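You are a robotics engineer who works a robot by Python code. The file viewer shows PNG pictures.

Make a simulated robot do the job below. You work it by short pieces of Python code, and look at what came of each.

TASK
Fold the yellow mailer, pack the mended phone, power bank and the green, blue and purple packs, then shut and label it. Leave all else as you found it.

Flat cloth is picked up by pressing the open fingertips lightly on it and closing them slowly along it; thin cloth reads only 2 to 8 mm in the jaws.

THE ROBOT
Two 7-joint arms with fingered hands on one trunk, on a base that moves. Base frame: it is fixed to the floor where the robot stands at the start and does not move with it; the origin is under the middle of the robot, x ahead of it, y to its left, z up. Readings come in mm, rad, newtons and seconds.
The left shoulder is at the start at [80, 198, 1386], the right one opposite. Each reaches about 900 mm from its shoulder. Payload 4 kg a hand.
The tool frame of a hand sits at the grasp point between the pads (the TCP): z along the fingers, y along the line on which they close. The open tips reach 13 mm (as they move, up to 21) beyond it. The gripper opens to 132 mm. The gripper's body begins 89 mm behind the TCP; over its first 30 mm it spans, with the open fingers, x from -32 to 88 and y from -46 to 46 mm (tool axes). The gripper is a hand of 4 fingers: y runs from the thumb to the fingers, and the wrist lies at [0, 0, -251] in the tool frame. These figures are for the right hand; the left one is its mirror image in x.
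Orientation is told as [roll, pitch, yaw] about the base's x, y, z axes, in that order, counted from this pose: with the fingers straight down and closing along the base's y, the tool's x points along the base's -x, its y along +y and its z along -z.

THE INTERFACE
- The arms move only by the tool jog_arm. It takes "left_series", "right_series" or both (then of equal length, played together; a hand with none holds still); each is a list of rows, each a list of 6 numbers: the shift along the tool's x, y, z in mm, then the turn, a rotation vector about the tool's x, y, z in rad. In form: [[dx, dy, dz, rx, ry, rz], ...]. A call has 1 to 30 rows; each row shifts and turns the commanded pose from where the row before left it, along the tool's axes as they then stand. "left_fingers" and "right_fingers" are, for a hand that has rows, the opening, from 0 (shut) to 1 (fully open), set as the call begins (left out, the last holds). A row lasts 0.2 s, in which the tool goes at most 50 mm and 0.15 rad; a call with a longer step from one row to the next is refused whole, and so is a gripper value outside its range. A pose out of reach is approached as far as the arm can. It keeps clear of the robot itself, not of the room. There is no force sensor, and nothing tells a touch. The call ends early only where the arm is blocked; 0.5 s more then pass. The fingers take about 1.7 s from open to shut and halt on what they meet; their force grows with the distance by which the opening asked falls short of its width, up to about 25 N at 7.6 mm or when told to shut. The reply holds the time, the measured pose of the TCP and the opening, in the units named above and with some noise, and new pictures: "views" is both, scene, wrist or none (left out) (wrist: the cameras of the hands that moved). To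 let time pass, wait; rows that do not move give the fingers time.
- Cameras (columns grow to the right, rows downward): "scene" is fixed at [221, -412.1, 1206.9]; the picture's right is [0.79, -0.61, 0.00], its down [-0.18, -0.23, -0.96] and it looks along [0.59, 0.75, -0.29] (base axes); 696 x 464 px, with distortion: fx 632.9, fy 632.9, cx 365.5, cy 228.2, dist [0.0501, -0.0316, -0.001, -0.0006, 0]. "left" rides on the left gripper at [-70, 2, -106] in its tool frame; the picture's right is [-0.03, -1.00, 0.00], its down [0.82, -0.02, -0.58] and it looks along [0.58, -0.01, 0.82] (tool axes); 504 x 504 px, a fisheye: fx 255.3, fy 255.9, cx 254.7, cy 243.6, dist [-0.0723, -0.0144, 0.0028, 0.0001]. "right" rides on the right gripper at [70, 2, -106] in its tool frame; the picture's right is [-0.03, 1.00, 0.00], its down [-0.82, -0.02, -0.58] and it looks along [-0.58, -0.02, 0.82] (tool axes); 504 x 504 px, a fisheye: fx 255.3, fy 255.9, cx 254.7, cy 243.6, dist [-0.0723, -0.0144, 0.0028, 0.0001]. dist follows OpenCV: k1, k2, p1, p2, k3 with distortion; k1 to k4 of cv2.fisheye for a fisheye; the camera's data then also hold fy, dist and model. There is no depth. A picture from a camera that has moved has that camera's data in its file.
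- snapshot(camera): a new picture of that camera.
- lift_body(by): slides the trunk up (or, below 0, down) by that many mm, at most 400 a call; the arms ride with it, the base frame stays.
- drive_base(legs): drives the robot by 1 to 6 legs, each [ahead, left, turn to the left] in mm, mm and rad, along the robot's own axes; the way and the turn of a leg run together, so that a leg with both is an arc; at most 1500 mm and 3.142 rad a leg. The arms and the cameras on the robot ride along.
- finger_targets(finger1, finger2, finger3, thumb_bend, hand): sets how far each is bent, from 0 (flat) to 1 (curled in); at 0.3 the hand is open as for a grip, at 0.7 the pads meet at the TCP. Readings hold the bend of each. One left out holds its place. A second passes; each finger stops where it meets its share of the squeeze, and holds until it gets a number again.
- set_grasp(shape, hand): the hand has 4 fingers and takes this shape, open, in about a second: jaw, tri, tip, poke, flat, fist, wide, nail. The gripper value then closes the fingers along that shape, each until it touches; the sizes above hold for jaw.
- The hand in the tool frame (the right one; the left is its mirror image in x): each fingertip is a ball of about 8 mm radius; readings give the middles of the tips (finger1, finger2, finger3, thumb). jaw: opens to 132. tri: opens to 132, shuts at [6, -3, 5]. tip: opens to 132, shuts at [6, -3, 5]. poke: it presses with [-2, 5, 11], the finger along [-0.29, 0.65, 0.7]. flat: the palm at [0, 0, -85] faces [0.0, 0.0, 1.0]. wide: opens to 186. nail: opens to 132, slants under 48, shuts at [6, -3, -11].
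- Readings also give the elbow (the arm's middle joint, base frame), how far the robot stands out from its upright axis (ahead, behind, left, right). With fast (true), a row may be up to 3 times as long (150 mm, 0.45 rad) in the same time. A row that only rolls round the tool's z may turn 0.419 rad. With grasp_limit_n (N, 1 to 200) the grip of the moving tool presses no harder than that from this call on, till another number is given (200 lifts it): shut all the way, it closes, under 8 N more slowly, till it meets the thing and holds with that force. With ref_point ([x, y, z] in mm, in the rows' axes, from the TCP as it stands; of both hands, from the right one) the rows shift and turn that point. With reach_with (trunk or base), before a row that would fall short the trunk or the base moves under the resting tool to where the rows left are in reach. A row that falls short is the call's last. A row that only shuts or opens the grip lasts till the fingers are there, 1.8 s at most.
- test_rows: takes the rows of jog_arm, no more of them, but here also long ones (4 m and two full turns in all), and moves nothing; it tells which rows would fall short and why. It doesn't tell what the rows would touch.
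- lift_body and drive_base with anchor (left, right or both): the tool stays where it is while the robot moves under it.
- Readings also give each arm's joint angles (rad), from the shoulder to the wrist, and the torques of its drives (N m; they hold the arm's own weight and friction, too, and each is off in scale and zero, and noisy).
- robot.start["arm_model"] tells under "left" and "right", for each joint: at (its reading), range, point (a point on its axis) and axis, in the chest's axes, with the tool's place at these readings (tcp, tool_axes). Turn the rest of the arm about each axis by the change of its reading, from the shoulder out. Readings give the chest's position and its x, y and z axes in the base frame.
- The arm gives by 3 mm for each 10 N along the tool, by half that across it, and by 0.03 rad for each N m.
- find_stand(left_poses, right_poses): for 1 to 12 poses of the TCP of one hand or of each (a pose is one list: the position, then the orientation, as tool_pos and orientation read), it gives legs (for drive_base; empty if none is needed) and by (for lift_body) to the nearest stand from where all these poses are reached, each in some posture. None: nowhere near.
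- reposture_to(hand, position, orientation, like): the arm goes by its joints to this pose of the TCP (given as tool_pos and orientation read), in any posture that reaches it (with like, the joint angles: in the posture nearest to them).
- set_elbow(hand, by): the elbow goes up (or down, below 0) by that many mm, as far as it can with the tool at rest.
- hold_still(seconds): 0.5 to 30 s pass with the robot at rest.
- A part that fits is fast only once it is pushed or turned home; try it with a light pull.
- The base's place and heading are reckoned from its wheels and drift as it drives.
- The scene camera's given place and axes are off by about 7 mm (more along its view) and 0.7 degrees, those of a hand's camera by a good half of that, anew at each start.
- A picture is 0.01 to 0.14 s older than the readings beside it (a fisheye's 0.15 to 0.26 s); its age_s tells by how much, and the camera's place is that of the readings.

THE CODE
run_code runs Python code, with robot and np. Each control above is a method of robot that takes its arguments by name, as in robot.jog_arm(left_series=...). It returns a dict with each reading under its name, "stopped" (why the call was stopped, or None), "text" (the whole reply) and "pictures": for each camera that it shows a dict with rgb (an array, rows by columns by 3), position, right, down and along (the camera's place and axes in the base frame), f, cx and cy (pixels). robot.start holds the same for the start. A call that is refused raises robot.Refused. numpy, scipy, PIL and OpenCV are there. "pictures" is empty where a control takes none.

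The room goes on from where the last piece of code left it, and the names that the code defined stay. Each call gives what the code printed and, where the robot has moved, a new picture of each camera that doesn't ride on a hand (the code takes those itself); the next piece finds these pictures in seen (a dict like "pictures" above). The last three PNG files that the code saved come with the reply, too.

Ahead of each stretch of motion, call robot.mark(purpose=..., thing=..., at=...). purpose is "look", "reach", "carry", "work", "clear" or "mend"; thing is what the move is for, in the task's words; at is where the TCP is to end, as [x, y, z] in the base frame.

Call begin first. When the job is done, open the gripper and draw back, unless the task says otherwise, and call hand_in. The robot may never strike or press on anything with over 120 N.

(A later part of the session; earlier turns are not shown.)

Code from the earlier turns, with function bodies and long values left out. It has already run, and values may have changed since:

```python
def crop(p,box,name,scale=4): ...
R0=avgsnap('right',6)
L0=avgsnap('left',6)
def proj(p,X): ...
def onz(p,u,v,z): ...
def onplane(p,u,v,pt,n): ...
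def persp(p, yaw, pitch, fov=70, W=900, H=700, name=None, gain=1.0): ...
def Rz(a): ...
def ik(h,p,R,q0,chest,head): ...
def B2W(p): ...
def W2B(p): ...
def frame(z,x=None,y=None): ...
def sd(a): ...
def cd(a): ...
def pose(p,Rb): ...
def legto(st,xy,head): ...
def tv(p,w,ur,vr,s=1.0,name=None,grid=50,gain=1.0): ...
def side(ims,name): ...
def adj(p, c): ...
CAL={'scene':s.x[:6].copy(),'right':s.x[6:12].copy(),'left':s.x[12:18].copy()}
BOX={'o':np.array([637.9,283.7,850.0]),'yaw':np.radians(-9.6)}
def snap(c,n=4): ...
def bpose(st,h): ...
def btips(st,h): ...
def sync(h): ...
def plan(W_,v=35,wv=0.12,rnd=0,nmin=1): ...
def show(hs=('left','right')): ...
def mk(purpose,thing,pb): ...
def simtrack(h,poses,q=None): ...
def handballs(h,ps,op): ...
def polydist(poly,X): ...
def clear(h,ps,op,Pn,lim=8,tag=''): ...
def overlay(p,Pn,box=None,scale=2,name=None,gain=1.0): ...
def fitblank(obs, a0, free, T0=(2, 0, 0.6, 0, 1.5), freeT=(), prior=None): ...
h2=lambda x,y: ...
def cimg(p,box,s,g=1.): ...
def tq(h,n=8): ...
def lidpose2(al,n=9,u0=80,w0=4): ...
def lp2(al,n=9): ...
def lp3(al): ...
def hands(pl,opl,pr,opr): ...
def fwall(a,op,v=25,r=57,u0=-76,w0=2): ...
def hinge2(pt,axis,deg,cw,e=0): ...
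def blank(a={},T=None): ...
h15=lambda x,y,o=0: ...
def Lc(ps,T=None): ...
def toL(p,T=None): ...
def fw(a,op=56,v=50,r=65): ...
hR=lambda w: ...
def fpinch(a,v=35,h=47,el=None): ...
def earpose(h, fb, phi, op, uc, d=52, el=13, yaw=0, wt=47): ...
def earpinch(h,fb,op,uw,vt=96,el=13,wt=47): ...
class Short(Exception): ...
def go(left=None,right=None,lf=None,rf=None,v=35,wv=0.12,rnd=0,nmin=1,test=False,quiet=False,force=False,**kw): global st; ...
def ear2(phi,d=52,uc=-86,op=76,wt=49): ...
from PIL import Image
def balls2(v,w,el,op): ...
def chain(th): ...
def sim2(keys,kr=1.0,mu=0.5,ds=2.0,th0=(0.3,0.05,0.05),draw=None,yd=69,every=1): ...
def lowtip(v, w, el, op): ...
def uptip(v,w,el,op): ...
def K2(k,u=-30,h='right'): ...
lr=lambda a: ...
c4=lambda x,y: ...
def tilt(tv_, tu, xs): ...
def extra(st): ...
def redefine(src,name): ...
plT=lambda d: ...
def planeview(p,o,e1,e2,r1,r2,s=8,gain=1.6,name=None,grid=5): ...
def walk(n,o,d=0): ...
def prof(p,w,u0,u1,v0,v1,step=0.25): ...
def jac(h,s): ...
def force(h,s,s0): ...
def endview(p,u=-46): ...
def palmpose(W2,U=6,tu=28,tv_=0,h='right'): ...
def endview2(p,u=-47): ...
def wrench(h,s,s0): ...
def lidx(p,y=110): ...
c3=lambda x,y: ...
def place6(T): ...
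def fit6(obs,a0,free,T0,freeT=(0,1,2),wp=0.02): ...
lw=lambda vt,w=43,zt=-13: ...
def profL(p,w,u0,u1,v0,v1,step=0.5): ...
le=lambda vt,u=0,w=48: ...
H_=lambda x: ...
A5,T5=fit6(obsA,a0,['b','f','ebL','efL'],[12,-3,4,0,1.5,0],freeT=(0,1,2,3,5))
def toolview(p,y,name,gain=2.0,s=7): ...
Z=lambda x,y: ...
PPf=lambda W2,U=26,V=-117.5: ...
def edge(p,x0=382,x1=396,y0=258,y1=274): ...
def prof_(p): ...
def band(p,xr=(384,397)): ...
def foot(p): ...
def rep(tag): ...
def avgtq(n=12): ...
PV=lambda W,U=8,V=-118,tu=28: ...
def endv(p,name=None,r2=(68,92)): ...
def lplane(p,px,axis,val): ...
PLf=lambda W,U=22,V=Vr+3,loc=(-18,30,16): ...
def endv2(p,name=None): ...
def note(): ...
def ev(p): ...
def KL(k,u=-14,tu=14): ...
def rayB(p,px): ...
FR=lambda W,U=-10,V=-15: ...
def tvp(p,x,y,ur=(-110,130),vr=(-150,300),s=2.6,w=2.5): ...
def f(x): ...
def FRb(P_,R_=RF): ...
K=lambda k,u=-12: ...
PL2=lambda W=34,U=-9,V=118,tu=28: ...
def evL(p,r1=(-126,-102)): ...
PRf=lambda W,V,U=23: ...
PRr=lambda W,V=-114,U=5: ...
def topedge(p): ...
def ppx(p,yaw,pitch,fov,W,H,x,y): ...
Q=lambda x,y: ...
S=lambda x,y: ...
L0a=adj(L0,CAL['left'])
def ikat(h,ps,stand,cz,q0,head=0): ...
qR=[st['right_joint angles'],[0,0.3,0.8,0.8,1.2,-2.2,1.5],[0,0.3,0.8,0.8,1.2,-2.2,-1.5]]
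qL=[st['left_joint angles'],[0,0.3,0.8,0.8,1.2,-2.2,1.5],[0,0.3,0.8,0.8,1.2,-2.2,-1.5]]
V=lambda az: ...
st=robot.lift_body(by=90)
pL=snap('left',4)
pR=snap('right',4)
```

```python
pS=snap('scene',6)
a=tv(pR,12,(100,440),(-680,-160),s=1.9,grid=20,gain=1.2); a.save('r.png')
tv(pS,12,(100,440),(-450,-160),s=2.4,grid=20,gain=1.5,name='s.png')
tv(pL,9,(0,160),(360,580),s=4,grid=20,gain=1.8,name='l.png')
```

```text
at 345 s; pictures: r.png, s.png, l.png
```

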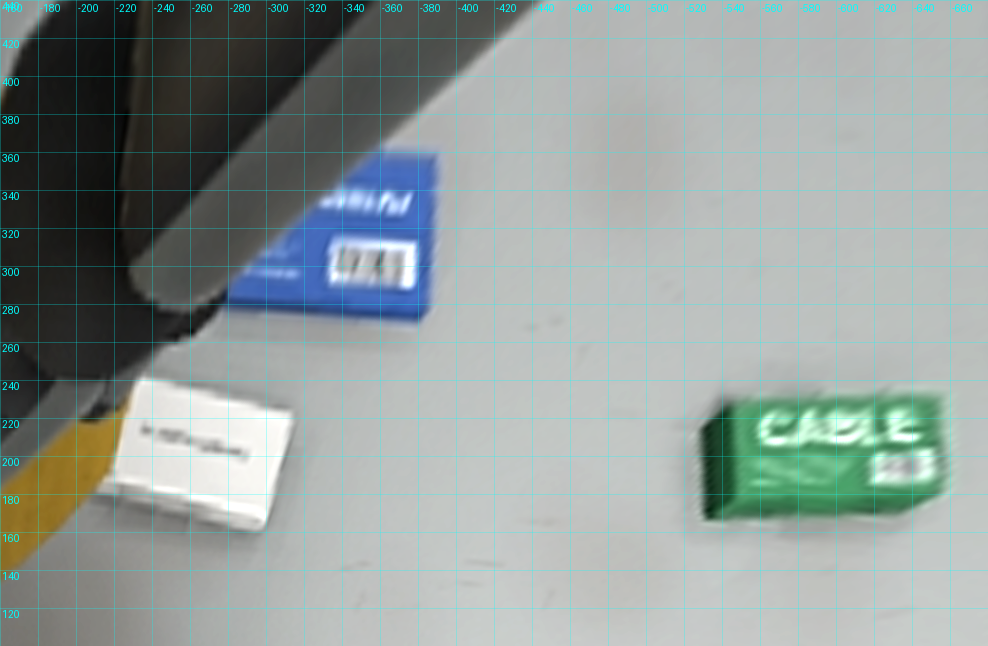

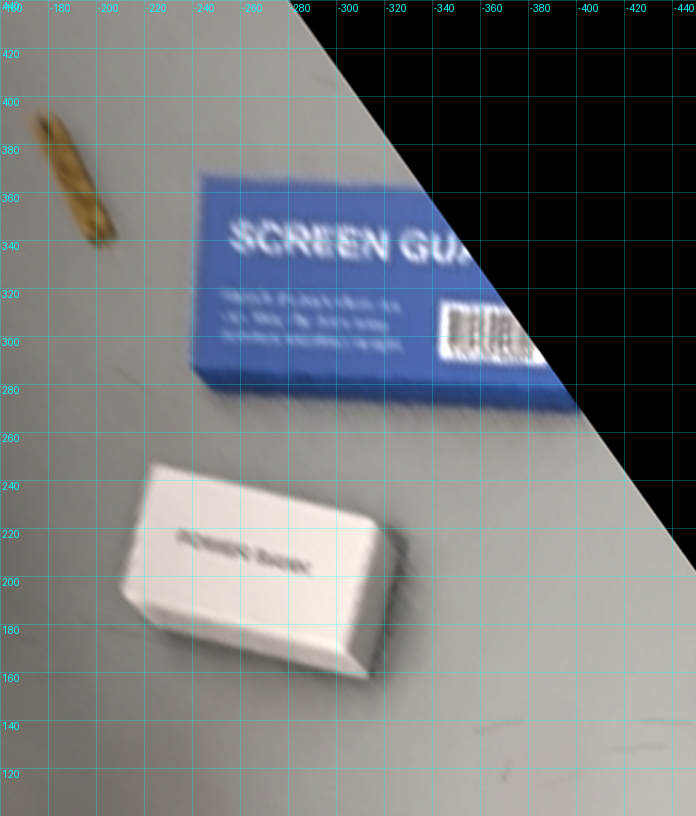

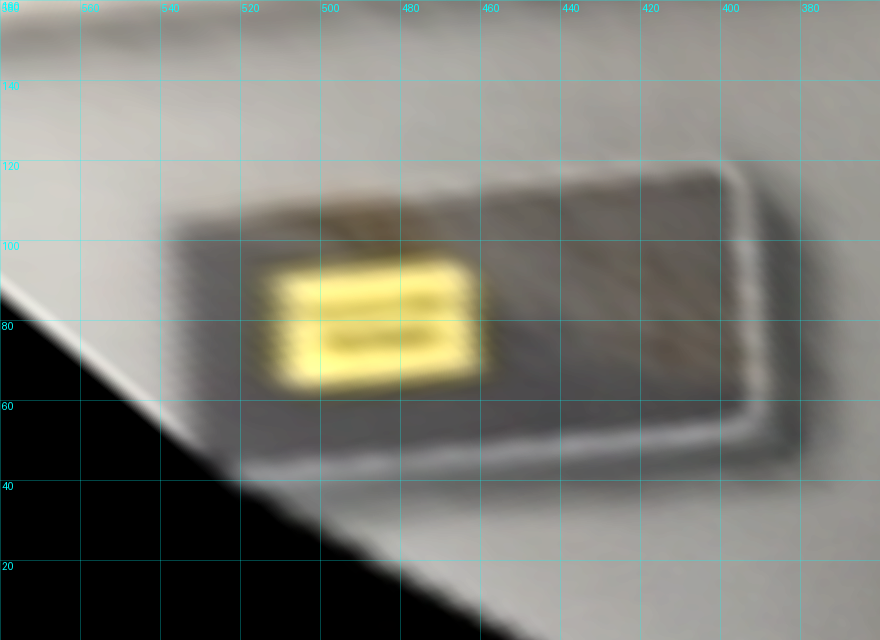

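```python
PH=np.array([79,464,0.]); BL=np.array([322,-312,0.])
Lp=[((-30,230,140),tilt(0,20,1)@np.eye(3)),(PH+[-170,0,120],V(95.5))]
Lp[0]=((-45,250,140),Rz(np.radians(35))@tilt(0,16,1))
Rp=[((30,-275,190),Rz(np.radians(-50))@tilt(0,6,-1)),(BL+[-170,0,120],V(87.5))]
Pn=blank(dict(A5,b=89.5,f=85,ebL=90,efL=90,sL=90,iL=180),place6([-3,-1,-4.6,0,1.3,0]))
mk('reach','mended phone and blue pack',BL+[0,0,120])
pz=go(left=Lp,right=Rp,v=42,wv=0.145,rnd=40,test=True)
for h in pz:
    for p_,R_ in pz[h]:
        X,r,nm=handballs(h,(W2B(p_),Rz(-BOX['yaw'])@R_),90); d=min((polydist(poly,X)-r).min() for poly in Pn.values())
        print(h,round(d),end='; ')
go(left=Lp,right=Rp,lf=88,v=42,wv=0.145,rnd=40)
st=robot.set_grasp(shape='jaw',hand='right')
st=robot.drive_base(legs=[[170,0,0]]); print(st['stopped'],st['robot x, y, heading']); sync('left'); sync('right'); show()
pL=snap('left',6); pR=snap('right',6)
tv(pL,9,(0,160),(360,580),s=4,grid=10,gain=1.8,name='l.png')
tv(pR,9,(250,400),(-420,-200),s=4,grid=10,gain=1.2,name='r.png')
```

```text
14 rows every row is in reach
left 47; left 40; left 32; left 35; left 48; left 68; left 91; left 118; left 143; left 163; left 188; left 216; left 236; left 255; left 266; right 36; right 30; right 19; right 9; right 2; right 10; right 14; right 24; right 40; right 61; right 62; right 59; right 64; right 81; right 92; NOTE ["stopped in row 7 (left hand): the arm was blocked (arm near the robot's body); the commanded pose is now the measured one"]
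left tcp [-37.  226.4 139.7] z [ 0.29  0.13 -0.95] x [0.84 0.45 0.31] err [  54.  -237.6   19.7] 1.215 w 85.5 q [ 0.09 -0.76  1.31  1.47  0.62 -2.13 -0.46]
right tcp [  20.  -229.1  205.5] z [ 0.11 -0.07 -0.99] x [-0.83  0.54 -0.13] err [-132.    82.9   85.5] 1.041 w 0.1 q [-0.04 -0.35  1.56  0.86  0.96 -2.56  0.04]
t 346.9 chest [157.1, 338.2, 1374.5] stopped stopped in row 7 (left hand): the arm was blocked (arm near the robot's body); the commanded pose is now the measured one
Traceback (most recent call last):
  File "code204", line 12, in <module>
    go(left=Lp,right=Rp,lf=88,v=42,wv=0.145,rnd=40)
    ~~^^^^^^^^^^^^^^^^^^^^^^^^^^^^^^^^^^^^^^^^^^^^^
Short: ended early: stopped in row 7 (left hand): the arm was blocked (arm near the robot's body); the commanded pose is now the measured one
at 347 s; pictures: scene
```

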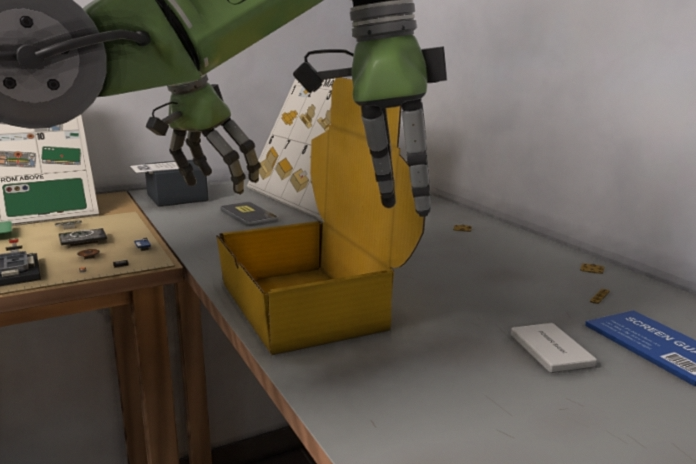

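```python
Lp=[((-28,232,135),V(42)),(PH+[-170,0,120],V(95.5))]
Rp=[((40,-285,180),V(125)),(BL+[-170,0,120],V(87.5))]
mk('reach','mended phone and blue pack',BL+[0,0,120])
pz=go(left=Lp,right=Rp,v=42,wv=0.14,rnd=20,test=True)
simtrack('left',pz['left'])
for h in pz:
    print(h,[round(min((polydist(poly,handballs(h,(W2B(p_),Rz(-BOX['yaw'])@R_),90)[0])-handballs(h,(W2B(p_),Rz(-BOX['yaw'])@R_),90)[1]).min() for poly in Pn.values())) for p_,R_ in pz[h]])
```

```text
11 rows every row is in reach
[-37. 226. 140.] [ 0.08 -0.75  1.31  1.46  0.63 -2.13 -0.46] 0.0 knee [ -35.  187. -123.] elb [  84.  197. -246.]
[-35. 227. 139.] [ 0.1  -0.72  1.35  1.38  0.68 -2.19 -0.39] 0.0 knee [ -31.  186. -126.] elb [  97.  198. -240.]
[-33. 229. 137.] [ 0.12 -0.64  1.43  1.19  0.79 -2.31 -0.25] 0.0 knee [ -21.  184. -134.] elb [ 122.  202. -227.]
[-30. 231. 136.] [ 0.15 -0.56  1.49  1.    0.89 -2.4  -0.12] 0.0 knee [  -9.  183. -142.] elb [ 146.  207. -213.]
[-33. 250. 134.] [ 0.22 -0.51  1.52  0.89  0.94 -2.44 -0.03] 0.0 knee [  -2.  179. -146.] elb [ 156.  214. -204.]
[-42. 283. 132.] [ 0.31 -0.52  1.52  0.89  0.93 -2.43 -0.  ] 0.0 knee [  -0.  172. -146.] elb [ 154.  220. -205.]
[-51. 316. 130.] [ 0.4  -0.5   1.52  0.87  0.92 -2.42  0.03] 0.0 knee [   4.  165. -147.] elb [ 153.  228. -205.]
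[-60. 349. 127.] [ 0.48 -0.47  1.5   0.85  0.91 -2.4   0.07] 0.0 knee [  11.  161. -149.] elb [ 155.  237. -204.]
[-69. 382. 125.] [ 0.57 -0.43  1.48  0.81  0.9  -2.39  0.1 ] 0.0 knee [  20.  159. -153.] elb [ 158.  247. -204.]
[-78. 415. 123.] [ 0.65 -0.37  1.46  0.77  0.89 -2.37  0.14] 0.0 knee [  31.  160. -156.] elb [ 163.  260. -202.]
[-87. 448. 121.] [ 0.72 -0.3   1.42  0.72  0.87 -2.34  0.18] 0.0 knee [  42.  164. -160.] elb [ 168.  275. -200.]
[-91. 464. 120.] [ 0.76 -0.25  1.4   0.7   0.86 -2.33  0.2 ] 0.0 knee [  48.  168. -162.] elb [ 170.  283. -199.]
left [64, 65, 67, 70, 81, 109, 136, 167, 202, 229, 253, 266]
right [4, 13, 11, 23, 39, 56, 75, 67, 64, 69, 83, 92]
at 347 s; pictures: scene
```

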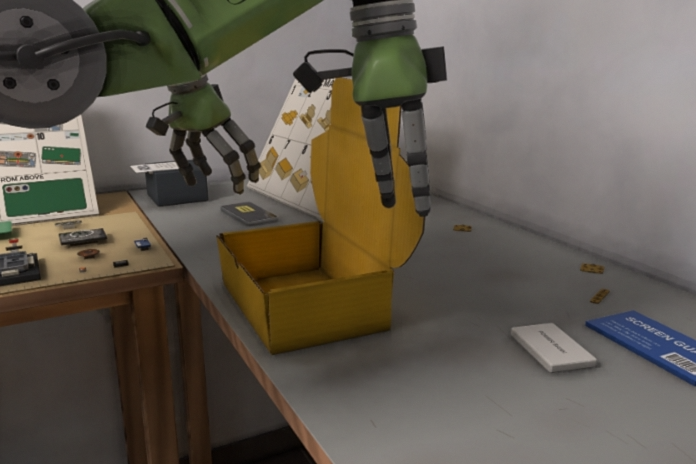

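```python
go(left=Lp,right=Rp,lf=88,v=42,wv=0.14,rnd=20)
st=robot.set_grasp(shape='jaw',hand='right')
st=robot.drive_base(legs=[[170,0,0]]); print(st['stopped'],st['robot x, y, heading']); sync('left'); sync('right'); show()
pL=snap('left',6); pR=snap('right',6)
tv(pL,9,(0,160),(360,580),s=4,grid=10,gain=1.8,name='l.png')
tv(pR,9,(250,400),(-420,-200),s=4,grid=10,gain=1.2,name='r.png')
Image.fromarray(np.clip(pL['rgb']*1.6,0,255).astype(np.uint8)).resize((1008,1008),Image.LANCZOS).save('e.png')
```

```text
left tcp [-92.  465.  119.8] z [ 0.01 -0.   -1.  ] x [-0.1  1.  -0. ] err [-1.   1.  -0.2] 0.006 w 85.5 q [ 0.77 -0.28  1.44  0.66  0.83 -2.28  0.17]
right tcp [ 152.5 -311.   119.1] z [-0. -0. -1.] x [ 0.05  1.   -0.  ] err [ 0.5  1.  -0.9] 0.005 w 0.1 q [ 0.15  0.52  0.83  0.3   0.68 -2.04  0.57]
t 349.7 chest [158.9, 338.3, 1378.2] stopped None
None [325.0, 307.8, -0.176]
left tcp [ 83.  463.5 120. ] z [ 0. -0. -1.] x [-0.1  1.  -0. ] err [0. 0. 0.] 0.0 w 85.5 q [ 0.77 -0.28  1.44  0.66  0.83 -2.28  0.17]
right tcp [ 325.5 -313.5  119. ] z [-0.01 -0.01 -1.  ] x [ 0.04  1.   -0.01] err [0. 0. 0.] 0.0 w 131.6 q [ 0.15  0.53  0.83  0.3   0.68 -2.03  0.57]
t 352.8 chest [329.8, 307.5, 1379.5] stopped None
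at 353 s; pictures: scene, l.png, r.png, e.png
```

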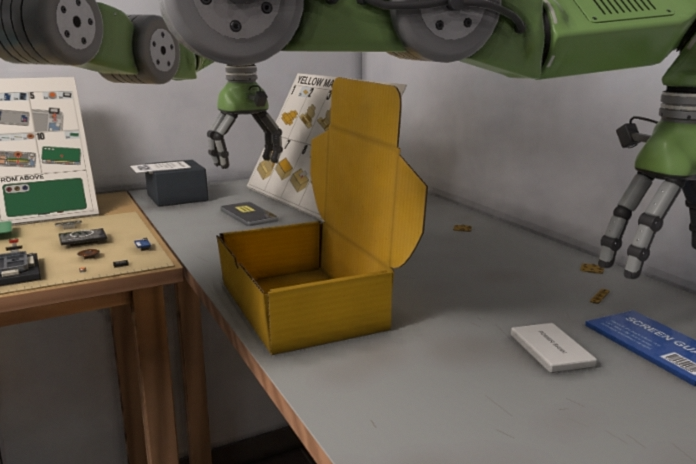

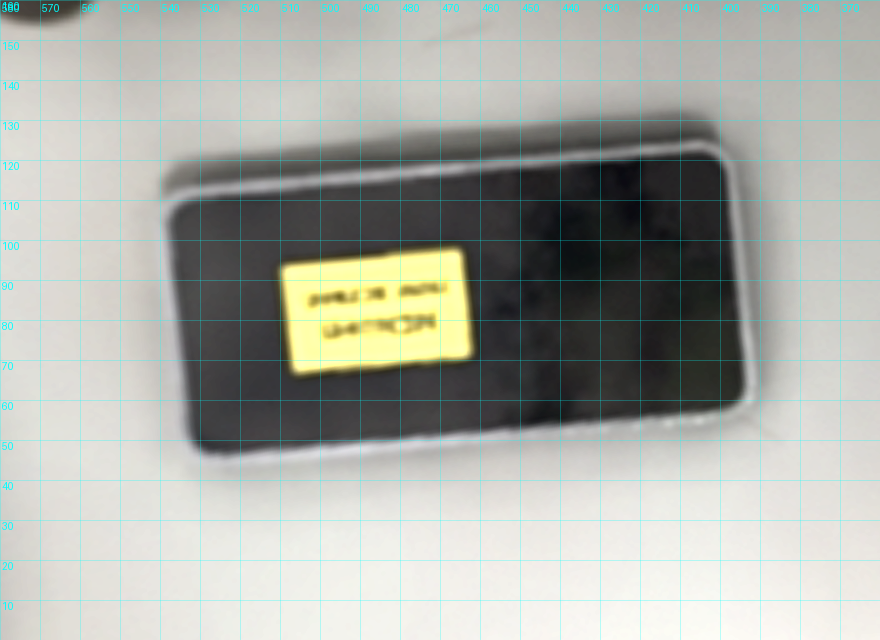

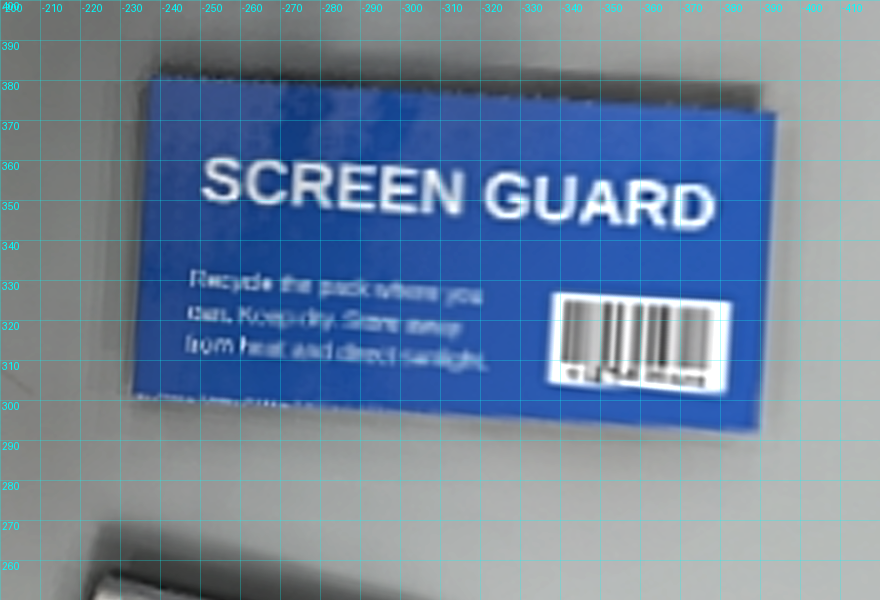

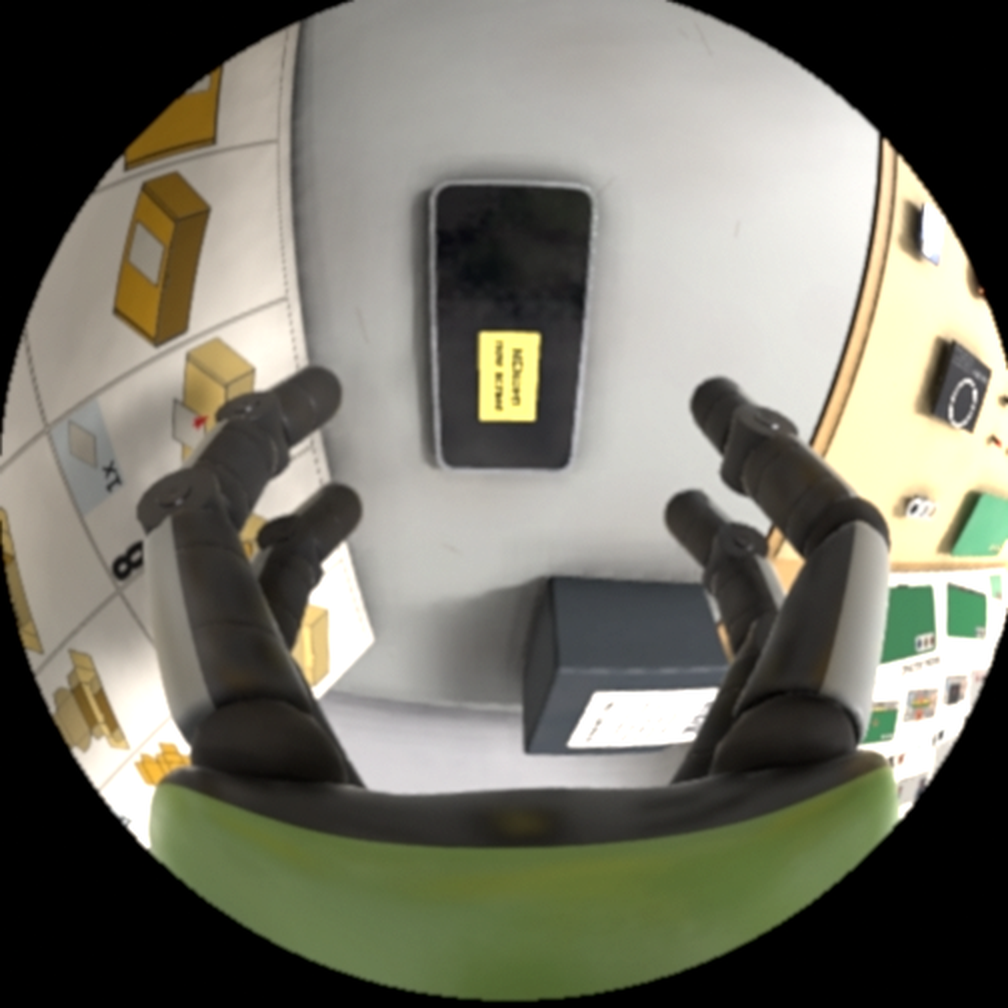

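```python
pL_card=pL
PH=np.array([85.3,465,0.]); BL=np.array([336.5,-313.5,0.])
mk('reach','mended phone and blue pack',BL+[0,0,13])
go(left=[(PH+[0,0,50],V(95.3)),(PH+[0,0,13.5],V(95.3))],right=[(BL+[0,0,50],V(86.7)),(BL+[0,0,13.5],V(86.7))],lf=84,rf=96,v=22)
print(btips(st,'left').round(1),btips(st,'right').round(1))
pL=snap('left',4); pR=snap('right',4); pL_card2=pL
side([Image.fromarray(np.clip(pL['rgb']*1.6,0,255).astype(np.uint8)).resize((756,756),Image.LANCZOS),Image.fromarray(np.clip(pR['rgb']*1.3,0,255).astype(np.uint8)).resize((756,756),Image.LANCZOS)],'e.png')
```

```text
left tcp [ 83.5 465.5  18.3] z [-0.01 -0.   -1.  ] x [-0.1  1.   0. ] err [-1.8  0.5  4.8] 0.008 w 84.6 q [ 0.76 -0.18  1.13  0.66  0.64 -1.97 -0.02]
right tcp [ 337.1 -311.7   13.9] z [ 0. -0. -1.] x [ 0.06  1.   -0.  ] err [0.6 1.8 0.4] 0.004 w 94.2 q [ 0.14  0.77  0.32  0.28  0.49 -1.63  0.4 ]
t 355.2 chest [327.1, 307.2, 1378.9] stopped None
[[135.7 452.8  13.2]
 [131.  488.5  13.4]
 [ 31.2 478.4  12.7]
 [ 35.5 443.1  14.4]] [[ 393.9 -296.9    8.8]
 [ 392.3 -333.3    9.5]
 [ 280.4 -326.6    9.1]
 [ 281.6 -290.     8.8]]
at 355 s; pictures: scene, e.png
```

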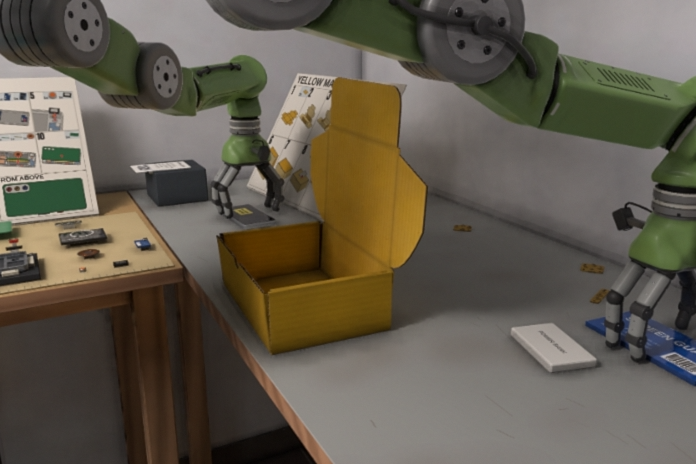

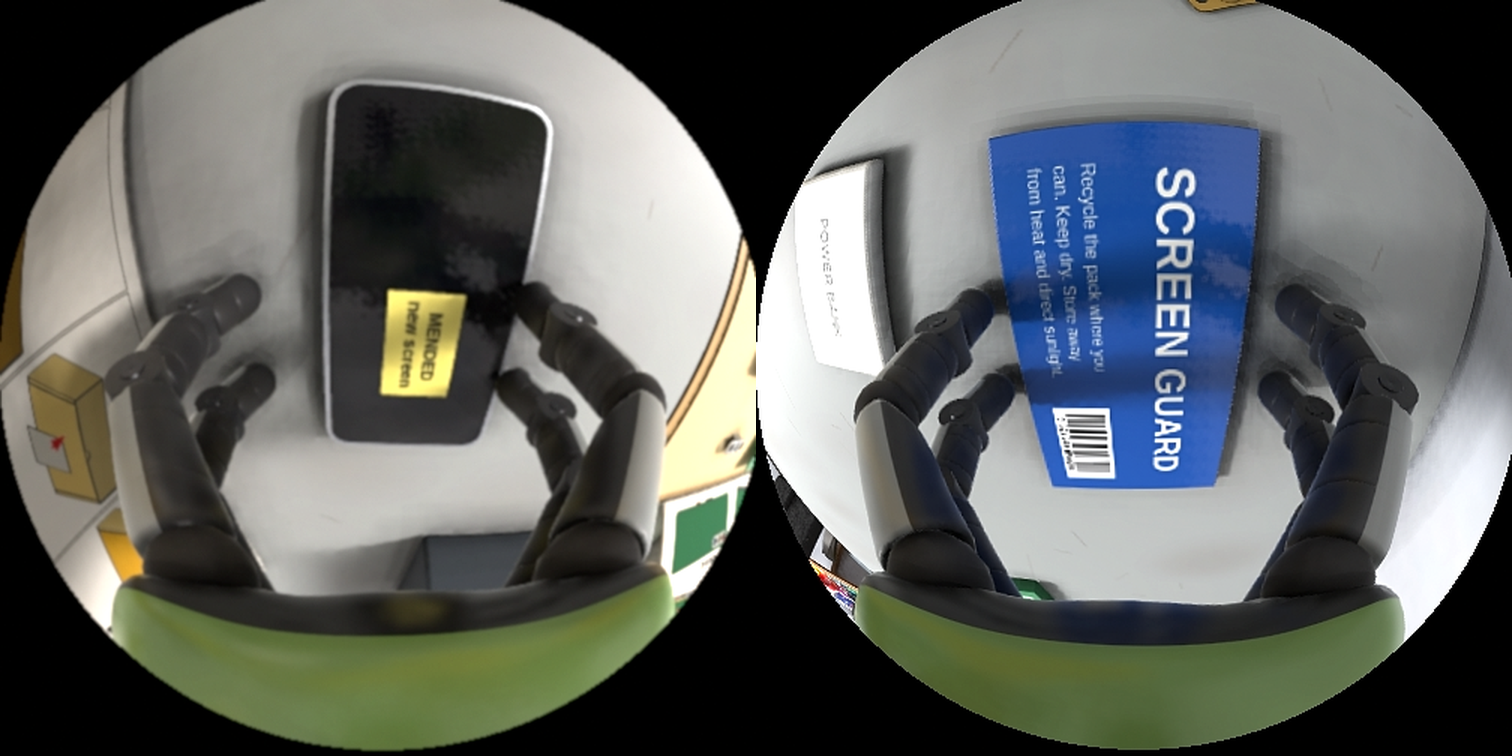

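```python
pL=snap('left',6); pR=snap('right',6)
tv(pL,8,(10,150),(370,560),s=4.5,grid=10,gain=1.8,name='l.png')
tv(pR,9,(260,400),(-410,-220),s=4.5,grid=10,gain=1.2,name='r.png')
```

```text
at 355 s; pictures: l.png, r.png
```

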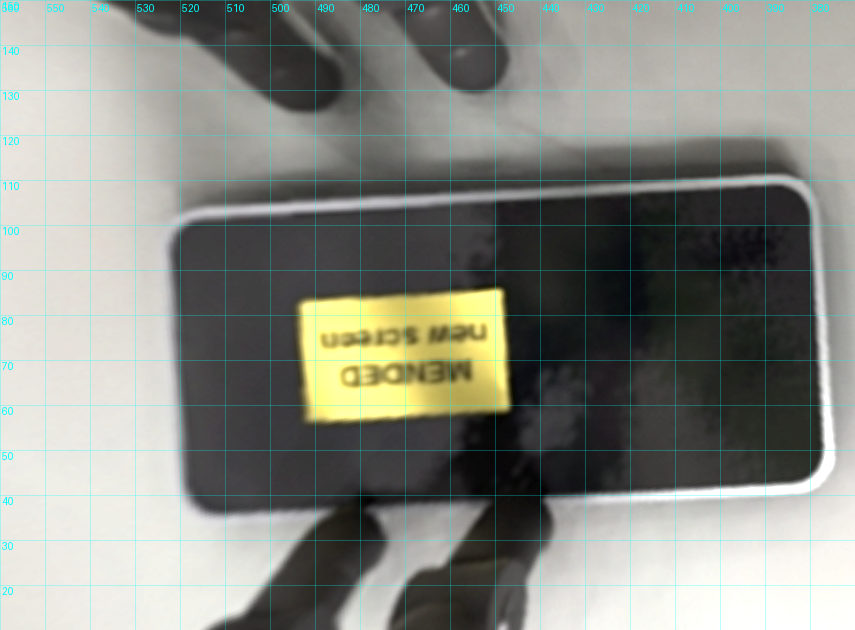

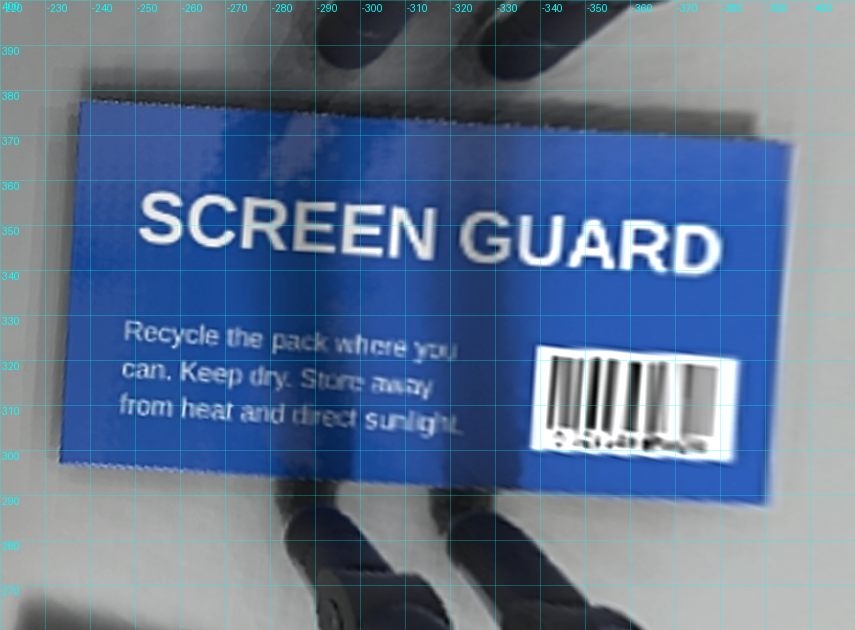

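```python
pS2=snap('scene',8)
side([Image.fromarray(np.clip(p['rgb']*1.8,0,255).astype(np.uint8)).crop((205,185,295,235)).resize((720,400),Image.BICUBIC) for p in (pS,pS2)],'s.png')
print(proj(pS2,B2W([85,465,5])),proj(pS2,B2W([73.5,449,5])))
print(st['text'])
```

```text
[[251.31 212.16]] [[248.36 214.76]]
time: 355.2
left_tool_pos: [797.9, 728.8, 868.3]
left_orientation: [-0.006, 0.0, -1.64]
left_gripper_width: 84.6
left_shape: jaw
left_bend: [0.44, 0.45, 0.44, 0.44]
left_fingertips: [[-17.8, 50.7, 4.8], [18.2, 49.5, 4.6], [17.9, -50.8, 5.9], [-17.6, -50.0, 4.2]]
left_joint angles: [0.761, -0.18, 1.127, 0.658, 0.642, -1.965, -0.016]
left_joint torques: [0.67, 8.81, 9.72, 3.65, 0.22, 0.62, -0.03]
left_elbow: [542.0, 561.4, 1145.4]
right_tool_pos: [918.3, -79.9, 863.9]
right_orientation: [0.003, -0.001, -1.798]
right_gripper_width: 94.2
right_shape: jaw
right_bend: [0.41, 0.41, 0.41, 0.42]
right_fingertips: [[18.2, 55.8, 5.2], [-18.2, 56.4, 4.6], [-18.2, -55.7, 4.7], [18.4, -56.7, 4.9]]
right_joint angles: [0.145, 0.771, 0.321, 0.276, 0.489, -1.63, 0.4]
right_joint torques: [-0.82, 20.05, 11.34, 7.09, -0.11, -0.15, 0.15]
right_elbow: [639.0, 10.4, 1214.2]
left joints allow a turn about the tool's z of: [3.142, -3.142]
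right joints allow a turn about the tool's z of: [2.618, -3.316]
trunk travel left (down, up): [-789.0, 51.0]
robot x, y, heading: [324.9, 307.8, -0.176]
stands out: [727.0, 275.0, 551.0, 337.0]
chest position: [327.1, 307.2, 1378.9]
chest axes: [[0.9852, -0.1714, -0.0018], [0.1714, 0.9852, 0.0005], [0.0017, -0.0008, 1.0]]
at 355 s; pictures: s.png
```

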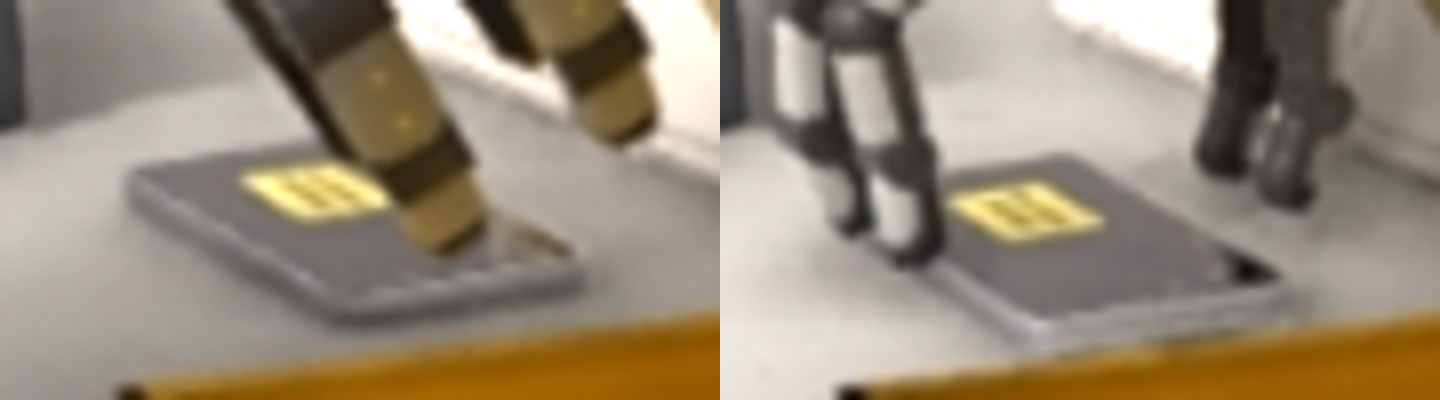

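```python
import inspect
show()
pS=snap('scene',4); pL=snap('left',3); pR=snap('right',3)
Image.fromarray(pS['rgb'].astype(np.uint8)).resize((1392,928),Image.LANCZOS).save('s.png')
side([Image.fromarray(pL['rgb'].astype(np.uint8)),Image.fromarray(pR['rgb'].astype(np.uint8))],'h.png')
print(pL['rgb'].shape)
print(btips(st,'left').round(1)); print(btips(st,'right').round(1))
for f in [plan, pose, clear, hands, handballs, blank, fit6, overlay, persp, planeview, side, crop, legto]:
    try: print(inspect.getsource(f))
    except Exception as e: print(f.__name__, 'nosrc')
```

```text
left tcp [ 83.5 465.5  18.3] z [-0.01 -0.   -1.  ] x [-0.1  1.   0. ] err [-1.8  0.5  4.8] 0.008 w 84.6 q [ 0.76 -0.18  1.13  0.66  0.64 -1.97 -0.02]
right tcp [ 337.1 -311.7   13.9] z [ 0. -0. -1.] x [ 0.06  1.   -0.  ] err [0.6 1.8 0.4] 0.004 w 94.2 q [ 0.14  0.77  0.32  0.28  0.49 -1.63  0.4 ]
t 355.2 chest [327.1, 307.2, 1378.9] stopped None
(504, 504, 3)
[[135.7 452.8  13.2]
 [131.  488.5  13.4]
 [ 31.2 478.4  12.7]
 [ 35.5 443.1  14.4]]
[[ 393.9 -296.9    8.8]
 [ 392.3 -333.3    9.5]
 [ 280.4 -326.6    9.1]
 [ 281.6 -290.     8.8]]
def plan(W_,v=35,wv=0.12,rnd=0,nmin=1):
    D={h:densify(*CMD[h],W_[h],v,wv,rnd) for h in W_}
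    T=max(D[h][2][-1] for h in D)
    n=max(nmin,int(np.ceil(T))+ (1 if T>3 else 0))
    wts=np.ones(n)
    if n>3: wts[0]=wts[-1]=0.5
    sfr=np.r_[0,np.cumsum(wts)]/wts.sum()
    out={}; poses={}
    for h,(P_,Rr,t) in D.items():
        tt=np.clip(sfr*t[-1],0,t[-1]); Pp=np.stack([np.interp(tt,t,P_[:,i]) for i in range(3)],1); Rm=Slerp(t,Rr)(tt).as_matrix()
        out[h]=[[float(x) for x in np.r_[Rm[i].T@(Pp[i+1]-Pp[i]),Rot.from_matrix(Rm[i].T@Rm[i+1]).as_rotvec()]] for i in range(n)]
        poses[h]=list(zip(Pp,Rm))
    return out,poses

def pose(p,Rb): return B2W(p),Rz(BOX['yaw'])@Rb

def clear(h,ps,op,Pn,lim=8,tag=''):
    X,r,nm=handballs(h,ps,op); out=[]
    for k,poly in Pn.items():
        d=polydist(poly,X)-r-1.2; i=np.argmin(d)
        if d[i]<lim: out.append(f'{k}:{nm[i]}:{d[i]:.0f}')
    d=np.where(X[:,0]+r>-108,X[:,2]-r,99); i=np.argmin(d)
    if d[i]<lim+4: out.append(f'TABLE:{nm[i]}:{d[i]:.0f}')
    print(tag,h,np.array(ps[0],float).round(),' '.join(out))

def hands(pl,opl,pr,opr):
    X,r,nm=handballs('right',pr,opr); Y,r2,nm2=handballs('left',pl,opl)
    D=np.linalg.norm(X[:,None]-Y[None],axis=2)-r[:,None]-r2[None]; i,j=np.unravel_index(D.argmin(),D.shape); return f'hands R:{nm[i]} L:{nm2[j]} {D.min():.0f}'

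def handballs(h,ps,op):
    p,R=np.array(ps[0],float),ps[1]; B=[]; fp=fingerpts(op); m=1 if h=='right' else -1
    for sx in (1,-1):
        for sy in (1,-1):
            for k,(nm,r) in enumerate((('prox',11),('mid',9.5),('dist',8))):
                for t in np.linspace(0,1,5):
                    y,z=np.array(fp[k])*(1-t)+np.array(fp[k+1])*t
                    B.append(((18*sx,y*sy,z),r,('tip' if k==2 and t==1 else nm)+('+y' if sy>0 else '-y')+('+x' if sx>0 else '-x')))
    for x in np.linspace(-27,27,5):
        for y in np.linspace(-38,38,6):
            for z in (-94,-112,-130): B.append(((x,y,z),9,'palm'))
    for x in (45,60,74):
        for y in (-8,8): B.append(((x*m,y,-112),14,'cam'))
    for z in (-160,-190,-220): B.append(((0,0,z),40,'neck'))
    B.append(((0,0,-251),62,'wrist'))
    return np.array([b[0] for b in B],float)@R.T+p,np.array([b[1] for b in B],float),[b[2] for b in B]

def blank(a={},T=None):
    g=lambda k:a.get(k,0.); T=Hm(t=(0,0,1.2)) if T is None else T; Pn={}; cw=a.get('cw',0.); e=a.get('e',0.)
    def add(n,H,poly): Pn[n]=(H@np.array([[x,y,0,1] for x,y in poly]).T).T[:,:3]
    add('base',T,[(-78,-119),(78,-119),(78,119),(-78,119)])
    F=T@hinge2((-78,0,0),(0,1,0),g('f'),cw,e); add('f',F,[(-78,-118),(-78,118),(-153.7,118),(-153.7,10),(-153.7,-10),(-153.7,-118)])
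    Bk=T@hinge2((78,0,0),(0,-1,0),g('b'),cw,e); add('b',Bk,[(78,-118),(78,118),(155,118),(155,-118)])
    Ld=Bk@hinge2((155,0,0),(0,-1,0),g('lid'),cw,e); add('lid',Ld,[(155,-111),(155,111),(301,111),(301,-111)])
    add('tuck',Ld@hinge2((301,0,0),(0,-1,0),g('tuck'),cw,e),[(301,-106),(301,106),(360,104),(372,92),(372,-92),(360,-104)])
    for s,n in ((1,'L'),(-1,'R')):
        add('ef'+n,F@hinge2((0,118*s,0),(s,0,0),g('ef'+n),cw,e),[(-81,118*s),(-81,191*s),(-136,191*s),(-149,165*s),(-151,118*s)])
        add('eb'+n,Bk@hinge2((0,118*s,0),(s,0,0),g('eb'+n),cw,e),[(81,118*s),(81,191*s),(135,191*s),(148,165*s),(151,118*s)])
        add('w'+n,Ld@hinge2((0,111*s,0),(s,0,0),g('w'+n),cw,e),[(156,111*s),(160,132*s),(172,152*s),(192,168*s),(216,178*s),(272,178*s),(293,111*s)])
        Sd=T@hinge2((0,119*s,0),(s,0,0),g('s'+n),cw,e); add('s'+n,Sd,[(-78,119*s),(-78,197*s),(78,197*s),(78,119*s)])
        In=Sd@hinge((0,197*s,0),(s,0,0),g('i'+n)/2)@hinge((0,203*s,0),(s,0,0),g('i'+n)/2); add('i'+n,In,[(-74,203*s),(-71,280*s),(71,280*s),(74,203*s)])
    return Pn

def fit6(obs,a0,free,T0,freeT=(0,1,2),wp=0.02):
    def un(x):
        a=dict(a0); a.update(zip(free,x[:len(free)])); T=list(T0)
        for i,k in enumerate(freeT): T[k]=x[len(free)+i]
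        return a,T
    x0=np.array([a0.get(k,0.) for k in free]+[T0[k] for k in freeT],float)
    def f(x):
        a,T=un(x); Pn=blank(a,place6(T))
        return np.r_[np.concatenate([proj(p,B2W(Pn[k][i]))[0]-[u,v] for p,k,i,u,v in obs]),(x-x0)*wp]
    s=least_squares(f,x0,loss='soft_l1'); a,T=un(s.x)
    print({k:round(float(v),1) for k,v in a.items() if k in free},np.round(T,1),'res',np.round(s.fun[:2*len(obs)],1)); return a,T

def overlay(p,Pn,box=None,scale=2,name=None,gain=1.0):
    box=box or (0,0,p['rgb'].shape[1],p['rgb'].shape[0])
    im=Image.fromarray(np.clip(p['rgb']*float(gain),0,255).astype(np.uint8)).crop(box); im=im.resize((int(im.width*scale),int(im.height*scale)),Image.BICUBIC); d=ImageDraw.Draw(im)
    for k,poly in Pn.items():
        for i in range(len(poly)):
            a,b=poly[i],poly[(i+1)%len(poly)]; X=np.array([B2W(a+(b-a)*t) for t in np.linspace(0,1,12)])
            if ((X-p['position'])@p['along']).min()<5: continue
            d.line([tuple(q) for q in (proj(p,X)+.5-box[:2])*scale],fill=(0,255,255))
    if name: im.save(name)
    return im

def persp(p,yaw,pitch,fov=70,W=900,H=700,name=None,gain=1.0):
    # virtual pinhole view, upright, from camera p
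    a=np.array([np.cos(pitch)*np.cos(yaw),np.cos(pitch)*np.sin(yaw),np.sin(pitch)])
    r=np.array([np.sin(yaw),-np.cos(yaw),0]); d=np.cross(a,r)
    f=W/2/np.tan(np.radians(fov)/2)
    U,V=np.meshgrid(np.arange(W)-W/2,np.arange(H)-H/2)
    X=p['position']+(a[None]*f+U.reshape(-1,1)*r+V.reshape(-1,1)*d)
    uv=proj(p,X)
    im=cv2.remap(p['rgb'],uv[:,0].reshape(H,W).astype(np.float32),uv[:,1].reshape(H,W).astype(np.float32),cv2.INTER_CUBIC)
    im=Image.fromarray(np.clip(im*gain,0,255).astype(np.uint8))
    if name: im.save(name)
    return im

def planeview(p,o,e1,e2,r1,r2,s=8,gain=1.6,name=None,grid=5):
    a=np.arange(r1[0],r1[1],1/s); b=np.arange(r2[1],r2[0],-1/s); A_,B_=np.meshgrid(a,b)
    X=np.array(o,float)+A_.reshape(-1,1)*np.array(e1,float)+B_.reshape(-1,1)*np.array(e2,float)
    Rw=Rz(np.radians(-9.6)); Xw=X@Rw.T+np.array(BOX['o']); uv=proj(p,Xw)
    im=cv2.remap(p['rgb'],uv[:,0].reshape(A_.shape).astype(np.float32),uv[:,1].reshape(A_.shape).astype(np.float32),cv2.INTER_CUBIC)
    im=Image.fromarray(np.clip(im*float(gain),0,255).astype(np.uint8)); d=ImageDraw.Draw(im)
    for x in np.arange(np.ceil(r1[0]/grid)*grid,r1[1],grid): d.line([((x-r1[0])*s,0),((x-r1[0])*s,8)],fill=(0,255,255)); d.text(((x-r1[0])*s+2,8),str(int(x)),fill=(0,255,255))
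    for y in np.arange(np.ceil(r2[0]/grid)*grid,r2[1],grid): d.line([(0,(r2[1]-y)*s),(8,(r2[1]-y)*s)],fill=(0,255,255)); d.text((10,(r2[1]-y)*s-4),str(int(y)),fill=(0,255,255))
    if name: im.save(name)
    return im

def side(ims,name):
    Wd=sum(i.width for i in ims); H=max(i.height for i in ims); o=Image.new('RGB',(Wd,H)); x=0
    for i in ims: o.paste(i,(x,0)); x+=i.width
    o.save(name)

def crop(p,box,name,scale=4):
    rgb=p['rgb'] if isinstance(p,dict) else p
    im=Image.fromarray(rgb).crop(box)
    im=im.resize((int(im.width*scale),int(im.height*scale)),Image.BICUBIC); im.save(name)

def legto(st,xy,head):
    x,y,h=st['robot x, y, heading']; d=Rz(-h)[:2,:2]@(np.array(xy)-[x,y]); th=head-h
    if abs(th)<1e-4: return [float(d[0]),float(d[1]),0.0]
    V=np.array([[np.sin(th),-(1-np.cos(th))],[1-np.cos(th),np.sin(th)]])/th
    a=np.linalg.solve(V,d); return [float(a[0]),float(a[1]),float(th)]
at 355 s; pictures: s.png, h.png
```

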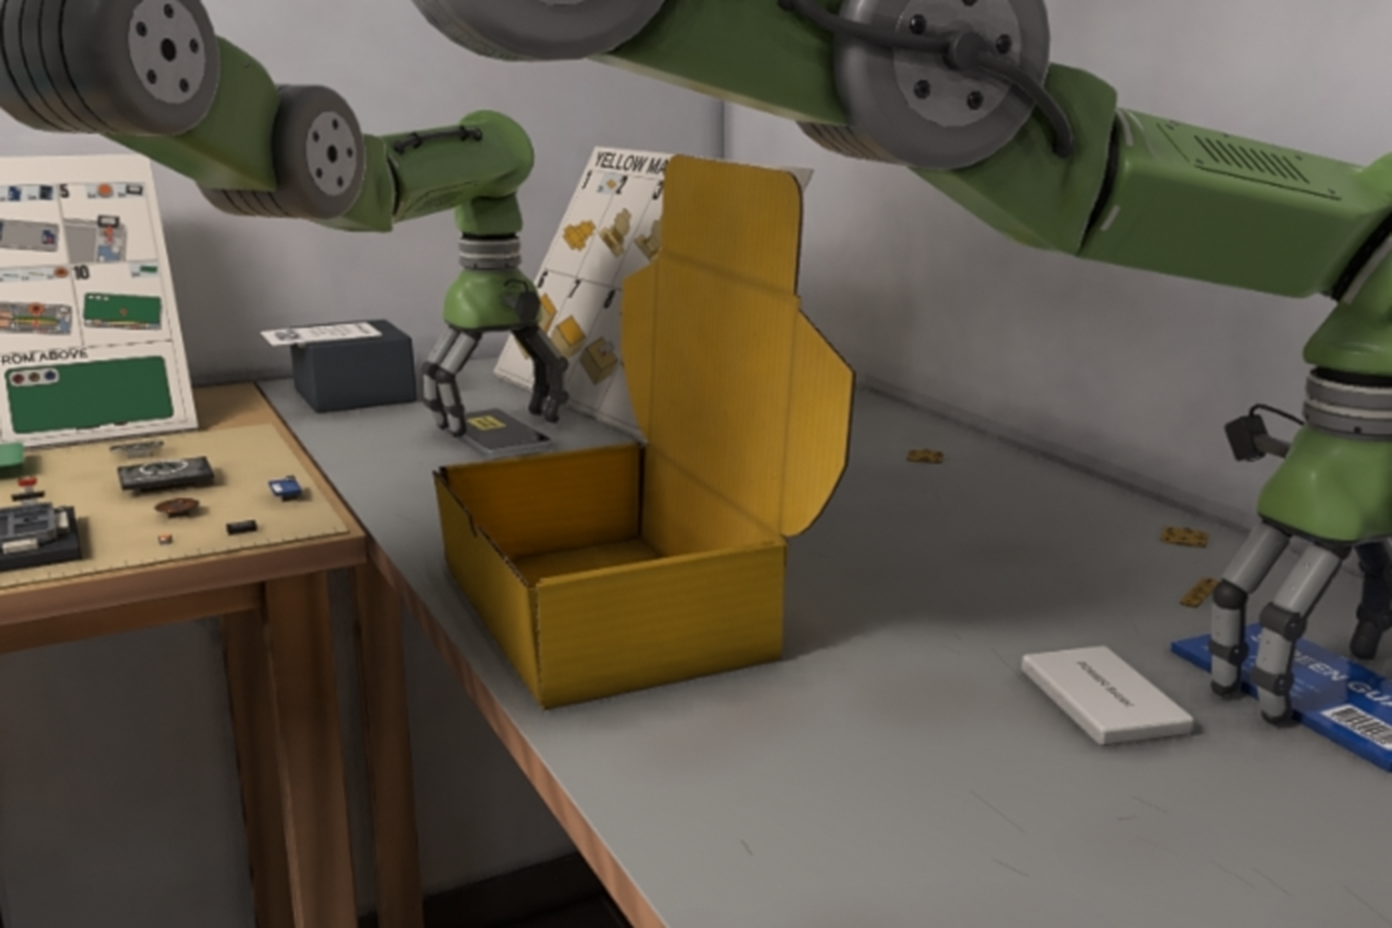

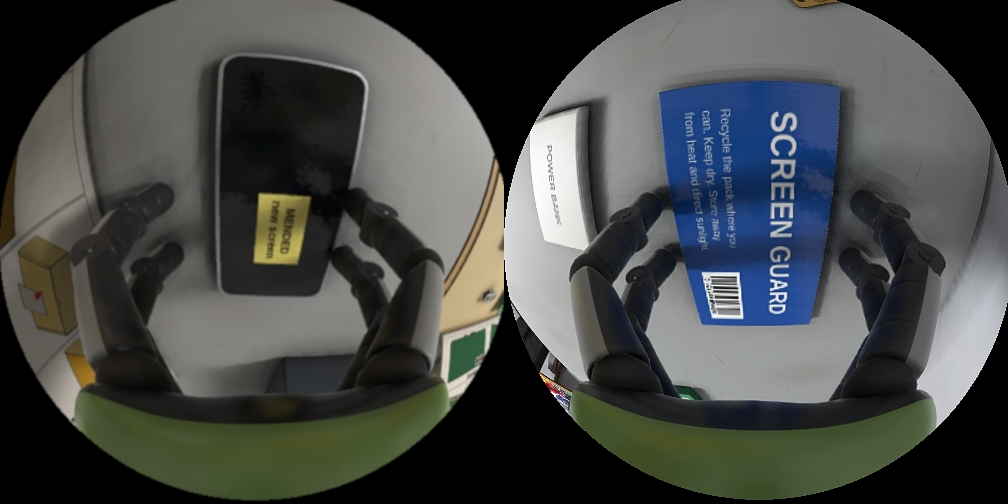

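```python
a=tv(pL,8,(10,140),(350,560),3.5,None,10,1.6)
b=tv(pR,9,(265,395),(-420,-210),3.5,None,10,1.3)
o=Image.new('RGB',(a.width,a.height*2)); o.paste(a,(0,0)); o.paste(b,(0,a.height)); o.save('t.png')
```

```text
at 355 s; pictures: t.png
```

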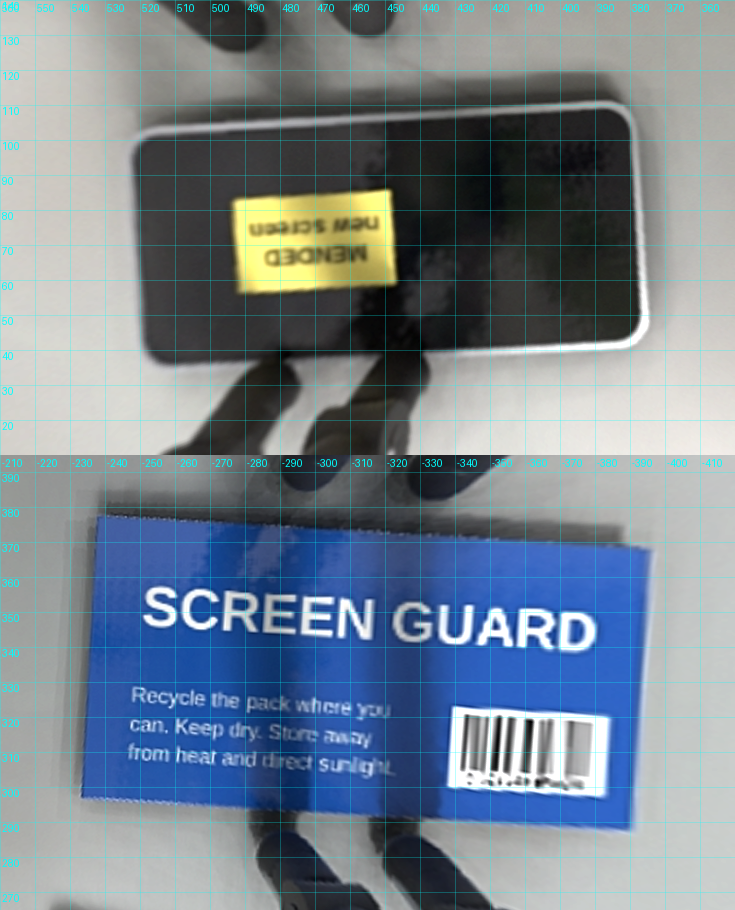

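```python
mk('reach','mended phone and blue pack',(73.5,449,13))
go(left=[((84,464,23),V(95)),((73.8,449.5,22),V(93.3)),((73.5,449,13),V(93.3))],
   right=[((332.6,-315,13.0),V(86.7))],v=12,rnd=3)
print(btips(st,'left').round(1)); print(btips(st,'right').round(1))
pL=snap('left',2); pR=snap('right',2)
a=tv(pL,8,(10,140),(350,560),3.5,None,10,1.6)
b=tv(pR,9,(265,395),(-420,-210),3.5,None,10,1.3)
o=Image.new('RGB',(a.width,a.height*2)); o.paste(a,(0,0)); o.paste(b,(0,a.height)); o.save('t.png')
```

```text
left tcp [ 71.1 448.7  14. ] z [ 0.  0. -1.] x [-0.06  1.    0.  ] err [-2.4 -0.3  1. ] 0.004 w 83.6 q [ 0.75 -0.29  1.18  0.73  0.64 -1.96 -0.05]
right tcp [ 331.6 -312.8   14.2] z [ 0. -0. -1.] x [ 0.06  1.   -0.  ] err [-1.   2.2  1.2] 0.004 w 94.2 q [ 0.15  0.71  0.39  0.29  0.5  -1.66  0.41]
t 357.1 chest [327.2, 308.3, 1379.4] stopped None
[[122.7 433.9   9.2]
 [119.4 469.8   9.6]
 [ 19.7 464.6  10. ]
 [ 22.2 428.3   9.6]]
[[ 388.4 -297.9    9.1]
 [ 386.8 -334.3    9.8]
 [ 274.9 -327.6    9.4]
 [ 276.1 -291.     9.1]]
at 357 s; pictures: scene, t.png
```

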